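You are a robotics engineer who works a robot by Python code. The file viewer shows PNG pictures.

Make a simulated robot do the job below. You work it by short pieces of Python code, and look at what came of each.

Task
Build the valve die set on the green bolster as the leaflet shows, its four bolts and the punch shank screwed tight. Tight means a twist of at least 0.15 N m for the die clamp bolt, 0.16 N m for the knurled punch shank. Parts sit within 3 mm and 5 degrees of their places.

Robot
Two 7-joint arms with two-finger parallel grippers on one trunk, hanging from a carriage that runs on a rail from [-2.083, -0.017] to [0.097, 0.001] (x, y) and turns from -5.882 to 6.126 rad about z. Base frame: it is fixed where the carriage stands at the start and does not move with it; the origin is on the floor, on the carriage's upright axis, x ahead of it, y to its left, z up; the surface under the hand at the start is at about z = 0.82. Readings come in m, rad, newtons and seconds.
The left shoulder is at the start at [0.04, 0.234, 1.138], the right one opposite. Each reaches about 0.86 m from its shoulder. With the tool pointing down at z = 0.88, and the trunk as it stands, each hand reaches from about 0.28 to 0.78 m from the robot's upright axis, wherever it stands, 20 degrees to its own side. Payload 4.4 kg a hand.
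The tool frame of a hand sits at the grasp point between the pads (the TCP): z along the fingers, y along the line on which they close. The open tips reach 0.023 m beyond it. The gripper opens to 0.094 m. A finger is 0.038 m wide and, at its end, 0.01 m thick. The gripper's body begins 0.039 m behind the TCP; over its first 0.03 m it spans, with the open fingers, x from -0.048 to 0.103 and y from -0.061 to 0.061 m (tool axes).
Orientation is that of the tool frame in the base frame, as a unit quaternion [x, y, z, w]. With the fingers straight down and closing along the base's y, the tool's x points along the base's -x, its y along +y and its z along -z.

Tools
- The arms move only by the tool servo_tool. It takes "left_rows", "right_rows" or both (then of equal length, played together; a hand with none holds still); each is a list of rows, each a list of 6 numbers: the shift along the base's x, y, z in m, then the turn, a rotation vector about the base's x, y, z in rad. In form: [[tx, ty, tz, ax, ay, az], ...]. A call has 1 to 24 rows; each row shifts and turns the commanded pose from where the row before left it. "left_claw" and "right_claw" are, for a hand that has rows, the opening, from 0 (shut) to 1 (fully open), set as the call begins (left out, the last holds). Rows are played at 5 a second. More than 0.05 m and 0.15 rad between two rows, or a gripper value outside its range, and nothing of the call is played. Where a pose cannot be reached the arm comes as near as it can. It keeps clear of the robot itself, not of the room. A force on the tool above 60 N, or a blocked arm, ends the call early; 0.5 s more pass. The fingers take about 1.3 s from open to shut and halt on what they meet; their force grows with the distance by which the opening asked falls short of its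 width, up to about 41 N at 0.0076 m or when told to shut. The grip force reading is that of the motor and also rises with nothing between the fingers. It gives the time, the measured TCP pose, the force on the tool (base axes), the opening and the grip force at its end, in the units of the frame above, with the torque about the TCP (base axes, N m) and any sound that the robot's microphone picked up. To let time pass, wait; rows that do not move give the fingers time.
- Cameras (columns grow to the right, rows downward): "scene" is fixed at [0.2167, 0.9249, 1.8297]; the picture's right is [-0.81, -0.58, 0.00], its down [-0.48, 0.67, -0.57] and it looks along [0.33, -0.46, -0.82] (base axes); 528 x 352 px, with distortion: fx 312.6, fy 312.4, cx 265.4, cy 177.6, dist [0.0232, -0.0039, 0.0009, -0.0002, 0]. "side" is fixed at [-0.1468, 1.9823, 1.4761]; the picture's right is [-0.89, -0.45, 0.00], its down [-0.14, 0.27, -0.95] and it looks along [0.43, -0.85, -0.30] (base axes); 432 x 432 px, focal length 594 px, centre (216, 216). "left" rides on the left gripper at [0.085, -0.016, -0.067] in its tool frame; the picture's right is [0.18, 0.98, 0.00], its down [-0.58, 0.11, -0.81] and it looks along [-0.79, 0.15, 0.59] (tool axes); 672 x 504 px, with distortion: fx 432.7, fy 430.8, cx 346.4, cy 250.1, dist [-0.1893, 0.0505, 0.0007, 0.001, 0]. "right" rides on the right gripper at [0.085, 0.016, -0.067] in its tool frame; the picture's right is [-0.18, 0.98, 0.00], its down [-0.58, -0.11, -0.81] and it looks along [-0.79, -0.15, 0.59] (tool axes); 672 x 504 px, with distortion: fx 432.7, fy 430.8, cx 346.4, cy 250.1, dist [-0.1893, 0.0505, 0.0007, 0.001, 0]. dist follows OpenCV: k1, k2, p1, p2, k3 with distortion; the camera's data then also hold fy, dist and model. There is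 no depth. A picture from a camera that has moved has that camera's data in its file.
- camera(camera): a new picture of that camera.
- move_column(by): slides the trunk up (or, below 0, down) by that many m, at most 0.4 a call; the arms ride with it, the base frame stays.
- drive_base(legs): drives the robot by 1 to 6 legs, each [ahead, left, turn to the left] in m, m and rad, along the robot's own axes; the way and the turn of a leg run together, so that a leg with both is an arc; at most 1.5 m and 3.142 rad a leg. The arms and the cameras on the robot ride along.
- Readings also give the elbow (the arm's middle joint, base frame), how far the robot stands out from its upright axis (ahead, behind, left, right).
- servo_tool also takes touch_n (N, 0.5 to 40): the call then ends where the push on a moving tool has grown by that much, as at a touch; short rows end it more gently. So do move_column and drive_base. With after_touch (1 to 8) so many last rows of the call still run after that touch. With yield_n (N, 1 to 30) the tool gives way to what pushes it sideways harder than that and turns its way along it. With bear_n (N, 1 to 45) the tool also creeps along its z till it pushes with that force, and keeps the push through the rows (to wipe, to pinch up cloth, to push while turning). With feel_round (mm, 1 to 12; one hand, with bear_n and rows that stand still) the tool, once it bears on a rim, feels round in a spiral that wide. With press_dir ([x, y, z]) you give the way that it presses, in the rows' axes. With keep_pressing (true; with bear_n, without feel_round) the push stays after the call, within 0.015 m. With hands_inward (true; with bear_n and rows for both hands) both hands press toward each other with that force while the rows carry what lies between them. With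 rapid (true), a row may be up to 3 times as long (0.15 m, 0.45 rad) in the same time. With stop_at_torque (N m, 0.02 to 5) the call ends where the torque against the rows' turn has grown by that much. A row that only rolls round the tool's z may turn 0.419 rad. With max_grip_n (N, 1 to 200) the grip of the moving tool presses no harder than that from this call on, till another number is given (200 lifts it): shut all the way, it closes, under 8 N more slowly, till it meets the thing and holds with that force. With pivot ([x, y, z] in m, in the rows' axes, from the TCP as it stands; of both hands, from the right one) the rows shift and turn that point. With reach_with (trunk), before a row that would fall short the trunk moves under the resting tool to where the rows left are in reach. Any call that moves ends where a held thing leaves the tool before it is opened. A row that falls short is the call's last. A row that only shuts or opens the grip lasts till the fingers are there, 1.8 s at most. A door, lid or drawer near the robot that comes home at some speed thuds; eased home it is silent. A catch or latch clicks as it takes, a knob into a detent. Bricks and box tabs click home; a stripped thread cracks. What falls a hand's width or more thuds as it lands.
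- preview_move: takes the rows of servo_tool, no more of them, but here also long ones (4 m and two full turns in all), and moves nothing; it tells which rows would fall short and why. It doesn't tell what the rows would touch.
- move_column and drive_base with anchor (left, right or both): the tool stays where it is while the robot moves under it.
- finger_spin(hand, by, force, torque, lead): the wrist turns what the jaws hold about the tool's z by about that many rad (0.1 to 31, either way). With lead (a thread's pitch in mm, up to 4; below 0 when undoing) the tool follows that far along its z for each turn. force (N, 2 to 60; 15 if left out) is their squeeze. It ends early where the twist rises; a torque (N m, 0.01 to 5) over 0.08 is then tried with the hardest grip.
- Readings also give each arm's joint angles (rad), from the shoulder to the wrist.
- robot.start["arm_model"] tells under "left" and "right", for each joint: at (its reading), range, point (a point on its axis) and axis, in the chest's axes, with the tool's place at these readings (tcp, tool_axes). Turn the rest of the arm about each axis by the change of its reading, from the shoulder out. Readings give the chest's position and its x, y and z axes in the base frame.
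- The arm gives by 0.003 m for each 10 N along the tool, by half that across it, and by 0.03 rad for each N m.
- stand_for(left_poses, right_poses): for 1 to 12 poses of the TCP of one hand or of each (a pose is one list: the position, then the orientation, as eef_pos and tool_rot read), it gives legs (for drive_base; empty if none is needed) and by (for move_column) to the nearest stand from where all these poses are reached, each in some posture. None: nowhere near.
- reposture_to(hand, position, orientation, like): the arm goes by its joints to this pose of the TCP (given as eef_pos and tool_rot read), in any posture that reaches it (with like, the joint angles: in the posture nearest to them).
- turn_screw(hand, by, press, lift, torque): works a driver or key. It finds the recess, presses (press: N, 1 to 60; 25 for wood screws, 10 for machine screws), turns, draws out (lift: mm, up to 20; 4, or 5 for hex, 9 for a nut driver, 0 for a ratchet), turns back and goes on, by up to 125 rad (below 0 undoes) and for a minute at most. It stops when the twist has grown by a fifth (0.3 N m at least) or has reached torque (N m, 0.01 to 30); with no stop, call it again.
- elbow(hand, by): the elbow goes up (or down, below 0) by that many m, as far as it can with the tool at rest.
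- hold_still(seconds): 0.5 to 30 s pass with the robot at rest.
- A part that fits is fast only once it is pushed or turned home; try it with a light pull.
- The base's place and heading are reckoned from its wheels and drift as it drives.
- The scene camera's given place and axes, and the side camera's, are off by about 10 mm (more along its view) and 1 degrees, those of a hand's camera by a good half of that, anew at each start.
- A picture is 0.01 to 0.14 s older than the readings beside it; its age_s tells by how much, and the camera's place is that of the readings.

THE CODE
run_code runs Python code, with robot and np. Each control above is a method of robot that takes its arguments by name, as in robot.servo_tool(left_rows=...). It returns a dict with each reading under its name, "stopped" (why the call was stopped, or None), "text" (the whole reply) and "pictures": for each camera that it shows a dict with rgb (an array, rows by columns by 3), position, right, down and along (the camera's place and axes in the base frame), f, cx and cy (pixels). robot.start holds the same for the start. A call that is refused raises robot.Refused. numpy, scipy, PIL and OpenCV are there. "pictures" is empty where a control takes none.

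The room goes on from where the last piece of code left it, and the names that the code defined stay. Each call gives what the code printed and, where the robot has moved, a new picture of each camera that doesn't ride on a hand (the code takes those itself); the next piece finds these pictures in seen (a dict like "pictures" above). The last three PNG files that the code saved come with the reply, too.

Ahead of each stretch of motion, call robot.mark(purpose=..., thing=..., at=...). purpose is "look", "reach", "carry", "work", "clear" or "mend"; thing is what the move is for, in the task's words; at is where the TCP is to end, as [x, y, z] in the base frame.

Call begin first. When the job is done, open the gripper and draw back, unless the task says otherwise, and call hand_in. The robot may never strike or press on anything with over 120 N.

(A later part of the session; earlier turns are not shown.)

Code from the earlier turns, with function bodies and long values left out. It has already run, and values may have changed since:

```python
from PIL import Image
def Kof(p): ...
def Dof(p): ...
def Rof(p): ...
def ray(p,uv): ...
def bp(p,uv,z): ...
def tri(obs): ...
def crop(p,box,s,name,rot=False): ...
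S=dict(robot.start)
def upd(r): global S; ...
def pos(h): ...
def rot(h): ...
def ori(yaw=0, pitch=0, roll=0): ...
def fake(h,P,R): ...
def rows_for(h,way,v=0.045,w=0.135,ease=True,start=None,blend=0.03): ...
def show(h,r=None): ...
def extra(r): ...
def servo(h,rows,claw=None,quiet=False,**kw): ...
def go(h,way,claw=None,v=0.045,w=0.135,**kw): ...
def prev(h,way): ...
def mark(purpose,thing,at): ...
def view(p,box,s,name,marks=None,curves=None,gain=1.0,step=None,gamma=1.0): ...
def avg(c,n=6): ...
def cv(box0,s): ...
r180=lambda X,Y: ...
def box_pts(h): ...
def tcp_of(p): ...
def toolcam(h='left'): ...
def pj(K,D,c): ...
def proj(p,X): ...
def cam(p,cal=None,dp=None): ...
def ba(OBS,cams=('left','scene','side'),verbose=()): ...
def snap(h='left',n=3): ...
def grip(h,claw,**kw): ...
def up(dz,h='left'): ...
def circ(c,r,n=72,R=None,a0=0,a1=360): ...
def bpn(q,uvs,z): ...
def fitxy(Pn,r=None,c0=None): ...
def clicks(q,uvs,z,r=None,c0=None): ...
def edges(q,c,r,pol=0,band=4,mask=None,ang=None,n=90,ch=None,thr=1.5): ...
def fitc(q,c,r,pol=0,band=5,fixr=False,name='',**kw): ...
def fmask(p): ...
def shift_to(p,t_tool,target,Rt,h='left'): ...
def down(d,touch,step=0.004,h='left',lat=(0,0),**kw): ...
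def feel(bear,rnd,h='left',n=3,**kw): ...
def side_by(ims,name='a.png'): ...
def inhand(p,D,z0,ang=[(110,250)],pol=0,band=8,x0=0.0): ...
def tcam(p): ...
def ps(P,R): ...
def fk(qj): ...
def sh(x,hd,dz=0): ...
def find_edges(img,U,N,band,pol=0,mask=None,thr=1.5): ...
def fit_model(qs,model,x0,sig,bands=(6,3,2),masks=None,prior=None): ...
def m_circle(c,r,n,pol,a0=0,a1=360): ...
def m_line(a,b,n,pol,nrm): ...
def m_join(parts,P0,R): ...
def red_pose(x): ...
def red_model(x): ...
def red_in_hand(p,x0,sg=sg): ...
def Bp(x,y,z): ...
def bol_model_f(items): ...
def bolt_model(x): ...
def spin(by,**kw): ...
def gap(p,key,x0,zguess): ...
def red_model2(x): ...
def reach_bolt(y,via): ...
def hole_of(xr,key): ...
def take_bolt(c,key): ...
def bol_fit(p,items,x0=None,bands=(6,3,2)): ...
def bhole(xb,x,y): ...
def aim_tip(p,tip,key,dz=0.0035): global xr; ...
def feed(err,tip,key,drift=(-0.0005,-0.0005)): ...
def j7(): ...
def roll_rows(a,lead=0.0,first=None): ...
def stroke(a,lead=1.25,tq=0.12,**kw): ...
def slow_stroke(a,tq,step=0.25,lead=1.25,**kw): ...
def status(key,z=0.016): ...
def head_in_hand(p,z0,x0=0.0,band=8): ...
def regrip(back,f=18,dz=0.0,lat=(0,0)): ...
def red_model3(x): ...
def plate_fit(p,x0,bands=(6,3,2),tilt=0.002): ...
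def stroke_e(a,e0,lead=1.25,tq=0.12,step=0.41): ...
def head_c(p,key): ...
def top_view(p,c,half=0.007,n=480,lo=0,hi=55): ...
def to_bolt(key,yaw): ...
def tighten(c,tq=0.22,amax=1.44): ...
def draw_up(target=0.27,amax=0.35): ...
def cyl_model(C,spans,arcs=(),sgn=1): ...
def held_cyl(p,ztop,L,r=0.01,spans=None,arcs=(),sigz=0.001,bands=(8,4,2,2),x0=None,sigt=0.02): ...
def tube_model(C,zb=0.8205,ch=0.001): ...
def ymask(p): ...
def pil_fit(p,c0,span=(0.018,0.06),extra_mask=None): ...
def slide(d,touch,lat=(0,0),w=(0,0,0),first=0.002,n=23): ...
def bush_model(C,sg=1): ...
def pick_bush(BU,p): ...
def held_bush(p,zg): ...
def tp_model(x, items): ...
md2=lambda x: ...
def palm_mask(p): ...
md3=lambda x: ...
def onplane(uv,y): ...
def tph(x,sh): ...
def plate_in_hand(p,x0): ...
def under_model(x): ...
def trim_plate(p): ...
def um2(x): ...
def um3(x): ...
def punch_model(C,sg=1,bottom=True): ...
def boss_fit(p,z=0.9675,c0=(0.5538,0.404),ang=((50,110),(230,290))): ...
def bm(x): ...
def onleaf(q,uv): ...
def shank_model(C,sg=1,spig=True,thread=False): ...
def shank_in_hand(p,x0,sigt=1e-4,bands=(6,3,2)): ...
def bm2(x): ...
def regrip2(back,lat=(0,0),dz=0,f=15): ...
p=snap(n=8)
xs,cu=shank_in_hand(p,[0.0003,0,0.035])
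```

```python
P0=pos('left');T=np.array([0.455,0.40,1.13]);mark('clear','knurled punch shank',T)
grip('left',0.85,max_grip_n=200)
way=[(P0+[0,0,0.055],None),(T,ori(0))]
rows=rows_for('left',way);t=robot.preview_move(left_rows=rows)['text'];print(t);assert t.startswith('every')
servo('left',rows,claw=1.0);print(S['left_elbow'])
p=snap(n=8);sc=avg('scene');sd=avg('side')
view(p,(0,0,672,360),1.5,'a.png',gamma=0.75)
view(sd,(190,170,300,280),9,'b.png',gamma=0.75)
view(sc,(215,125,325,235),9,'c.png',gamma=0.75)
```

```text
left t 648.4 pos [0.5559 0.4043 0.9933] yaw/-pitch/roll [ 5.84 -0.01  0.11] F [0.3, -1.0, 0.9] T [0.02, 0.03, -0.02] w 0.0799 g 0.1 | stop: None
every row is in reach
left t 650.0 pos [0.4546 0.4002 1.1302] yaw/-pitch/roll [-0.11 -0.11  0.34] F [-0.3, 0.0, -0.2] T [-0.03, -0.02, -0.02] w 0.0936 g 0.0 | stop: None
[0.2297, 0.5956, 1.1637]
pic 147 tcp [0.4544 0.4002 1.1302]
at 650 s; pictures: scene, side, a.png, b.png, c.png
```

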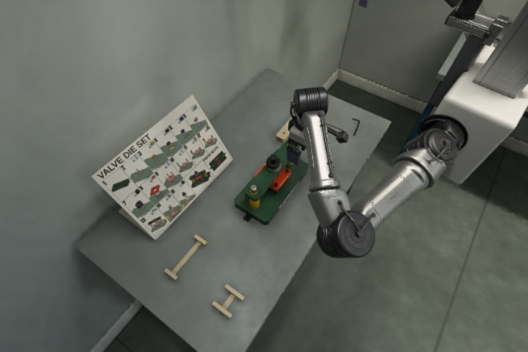

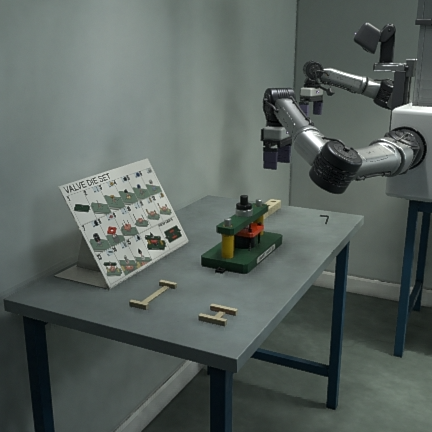

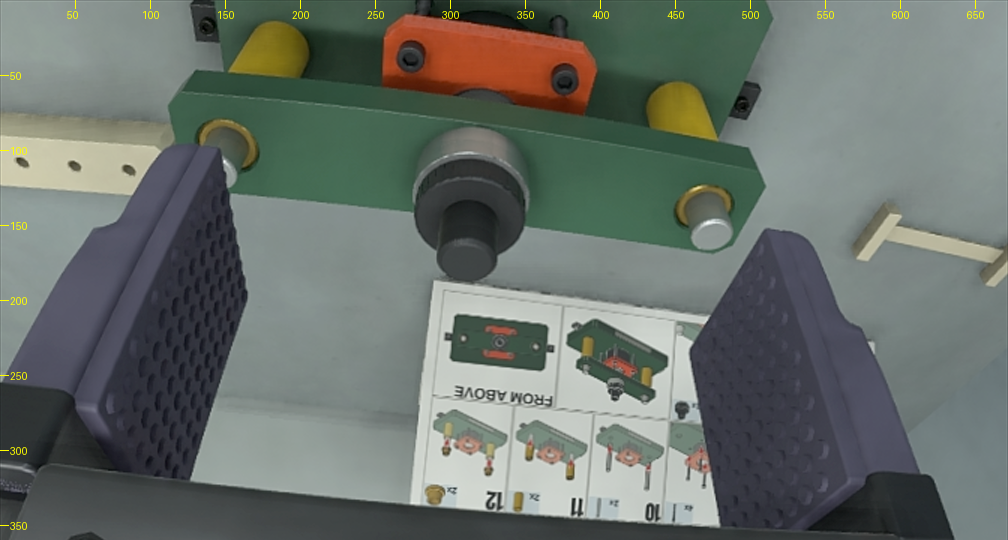

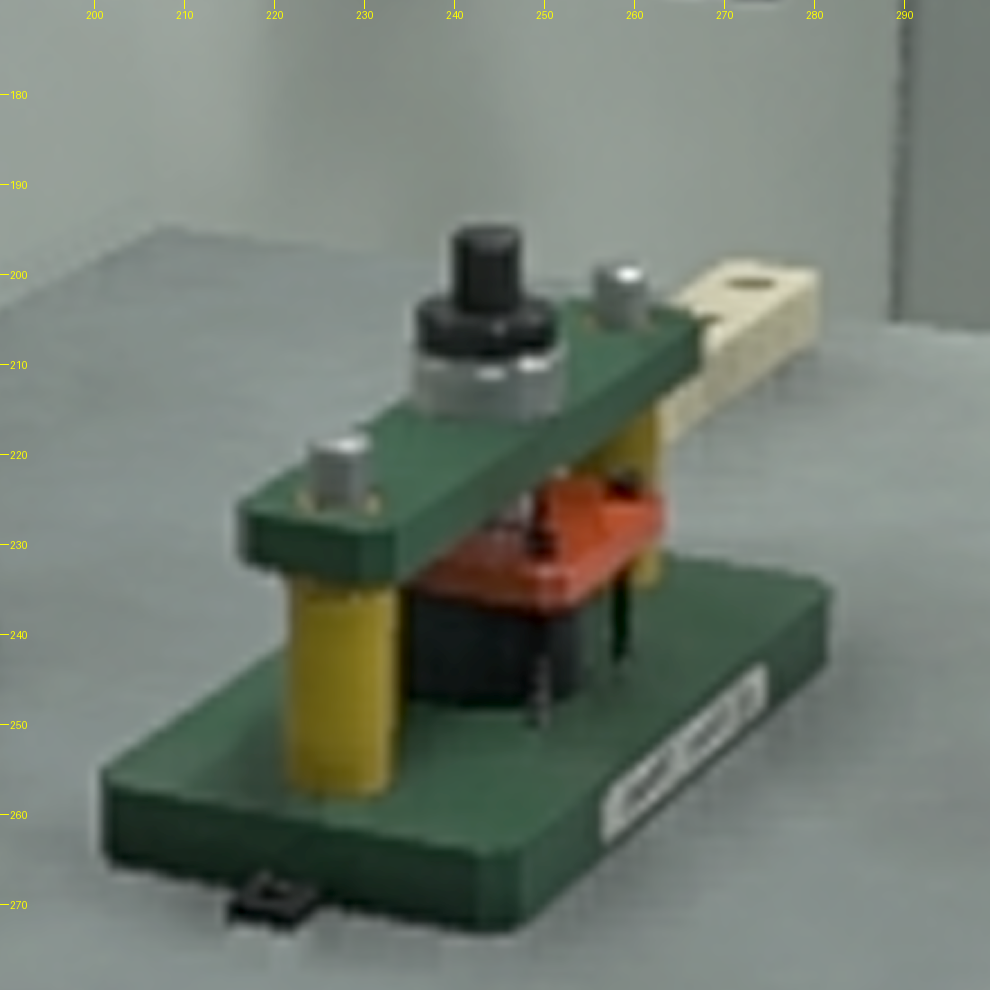

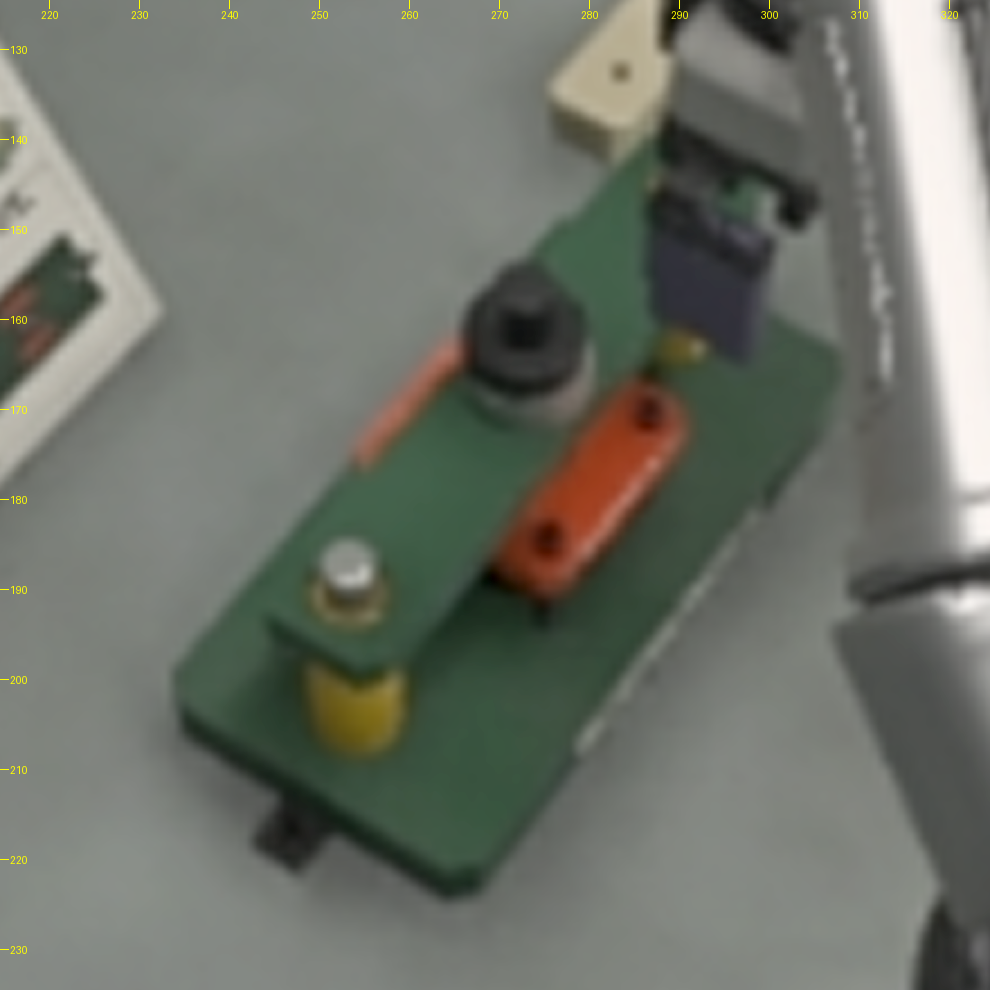

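```python
s0=dict(robot.start['pictures']['scene'])
a=view(s0,(60,50,410,352),1.45,None,gamma=0.8);b=view(sc,(60,50,410,352),1.45,None,gamma=0.8)
im=Image.new('RGB',(a.width*2,a.height));im.paste(a,(0,0));im.paste(b,(a.width,0));im.save('a.png')
view(p,(280,180,470,345),5,None,gamma=1.0).rotate(180).save('b.png')
q=cam(p)
for nm,c,r in(('bush R',Bp(0,-0.115,0.9462),0.014),('bush L',Bp(0,0.115,0.9462),0.014)):
    fitc(q,c,r,pol=-1,band=3,fixr=True,name=nm,ch=[1,-0.5,0],ang=[(90,270)],mask=fmask(p))
fitc(q,Bp(0,0,1.005),0.0112,pol=1,band=4,fixr=True,name='spigot',ang=[(-70,70)])
show('left');show('right')
```

```text
bush R [0.5553 0.2894 0.9462] D 28.00 mm err 0.17 n 43
bush L [0.5541 0.5178 0.9462] D 28.00 mm err 0.20 n 45
spigot [0.5564 0.4034 1.005 ] D 22.40 mm err 0.12 n 22
left t 650.0 pos [0.4546 0.4002 1.1302] yaw/-pitch/roll [-0.11 -0.11  0.34] F [-0.3, 0.0, -0.2] T [-0.03, -0.02, -0.02] w 0.0936 g 0.0 | stop: None
right t 650.0 pos [ 0.62   -0.3999  1.1701] yaw/-pitch/roll [-13.21  -0.13  -0.1 ] F [-0.2, 1.1, -0.6] T [0.01, -0.01, 0.01] w 0.0939 g 0.2 | stop: None
at 650 s; pictures: a.png, b.png
```

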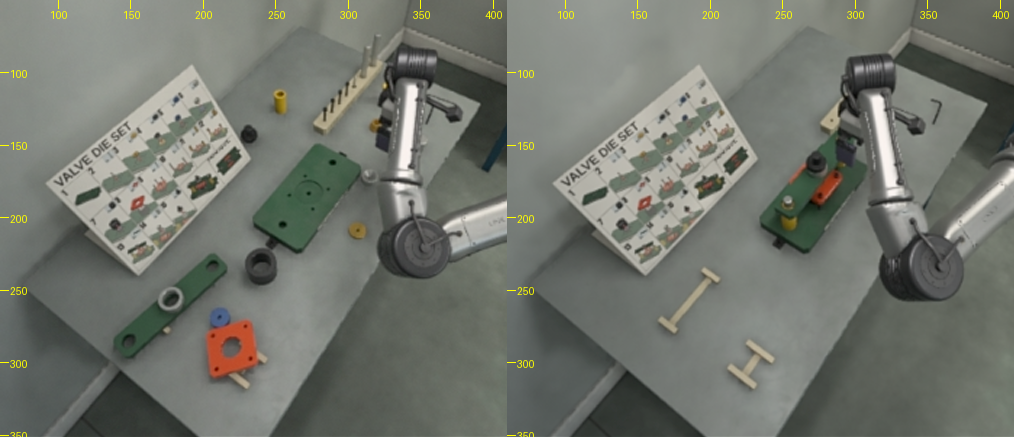

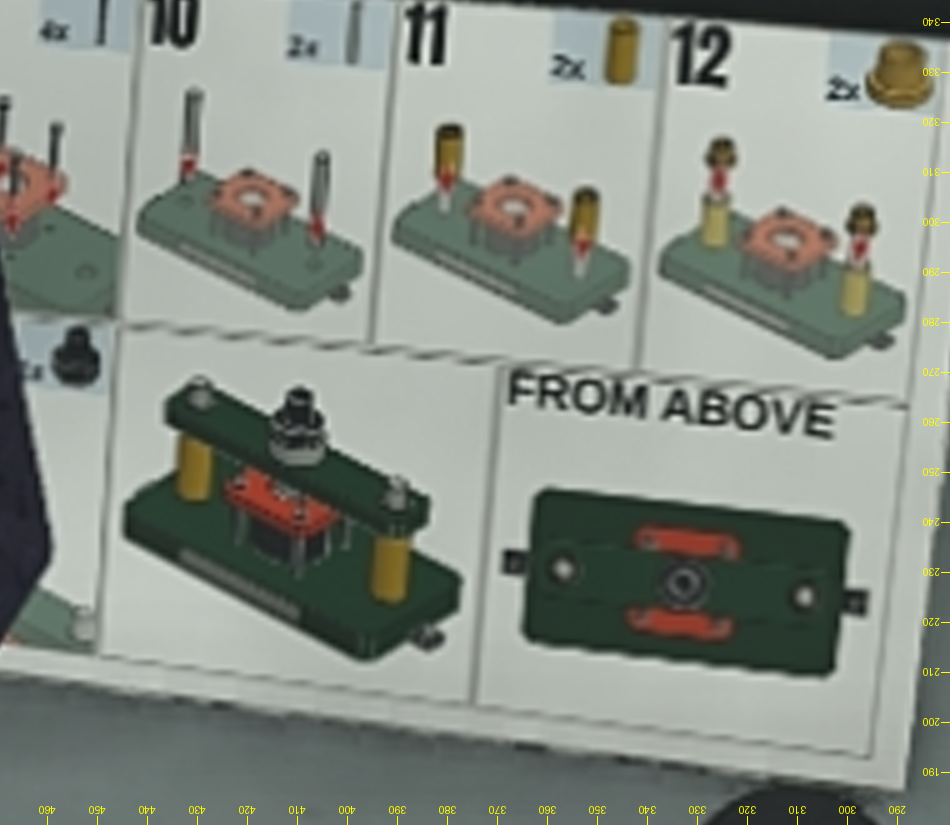

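Request:
hand_in()

```text
Handed in.
```

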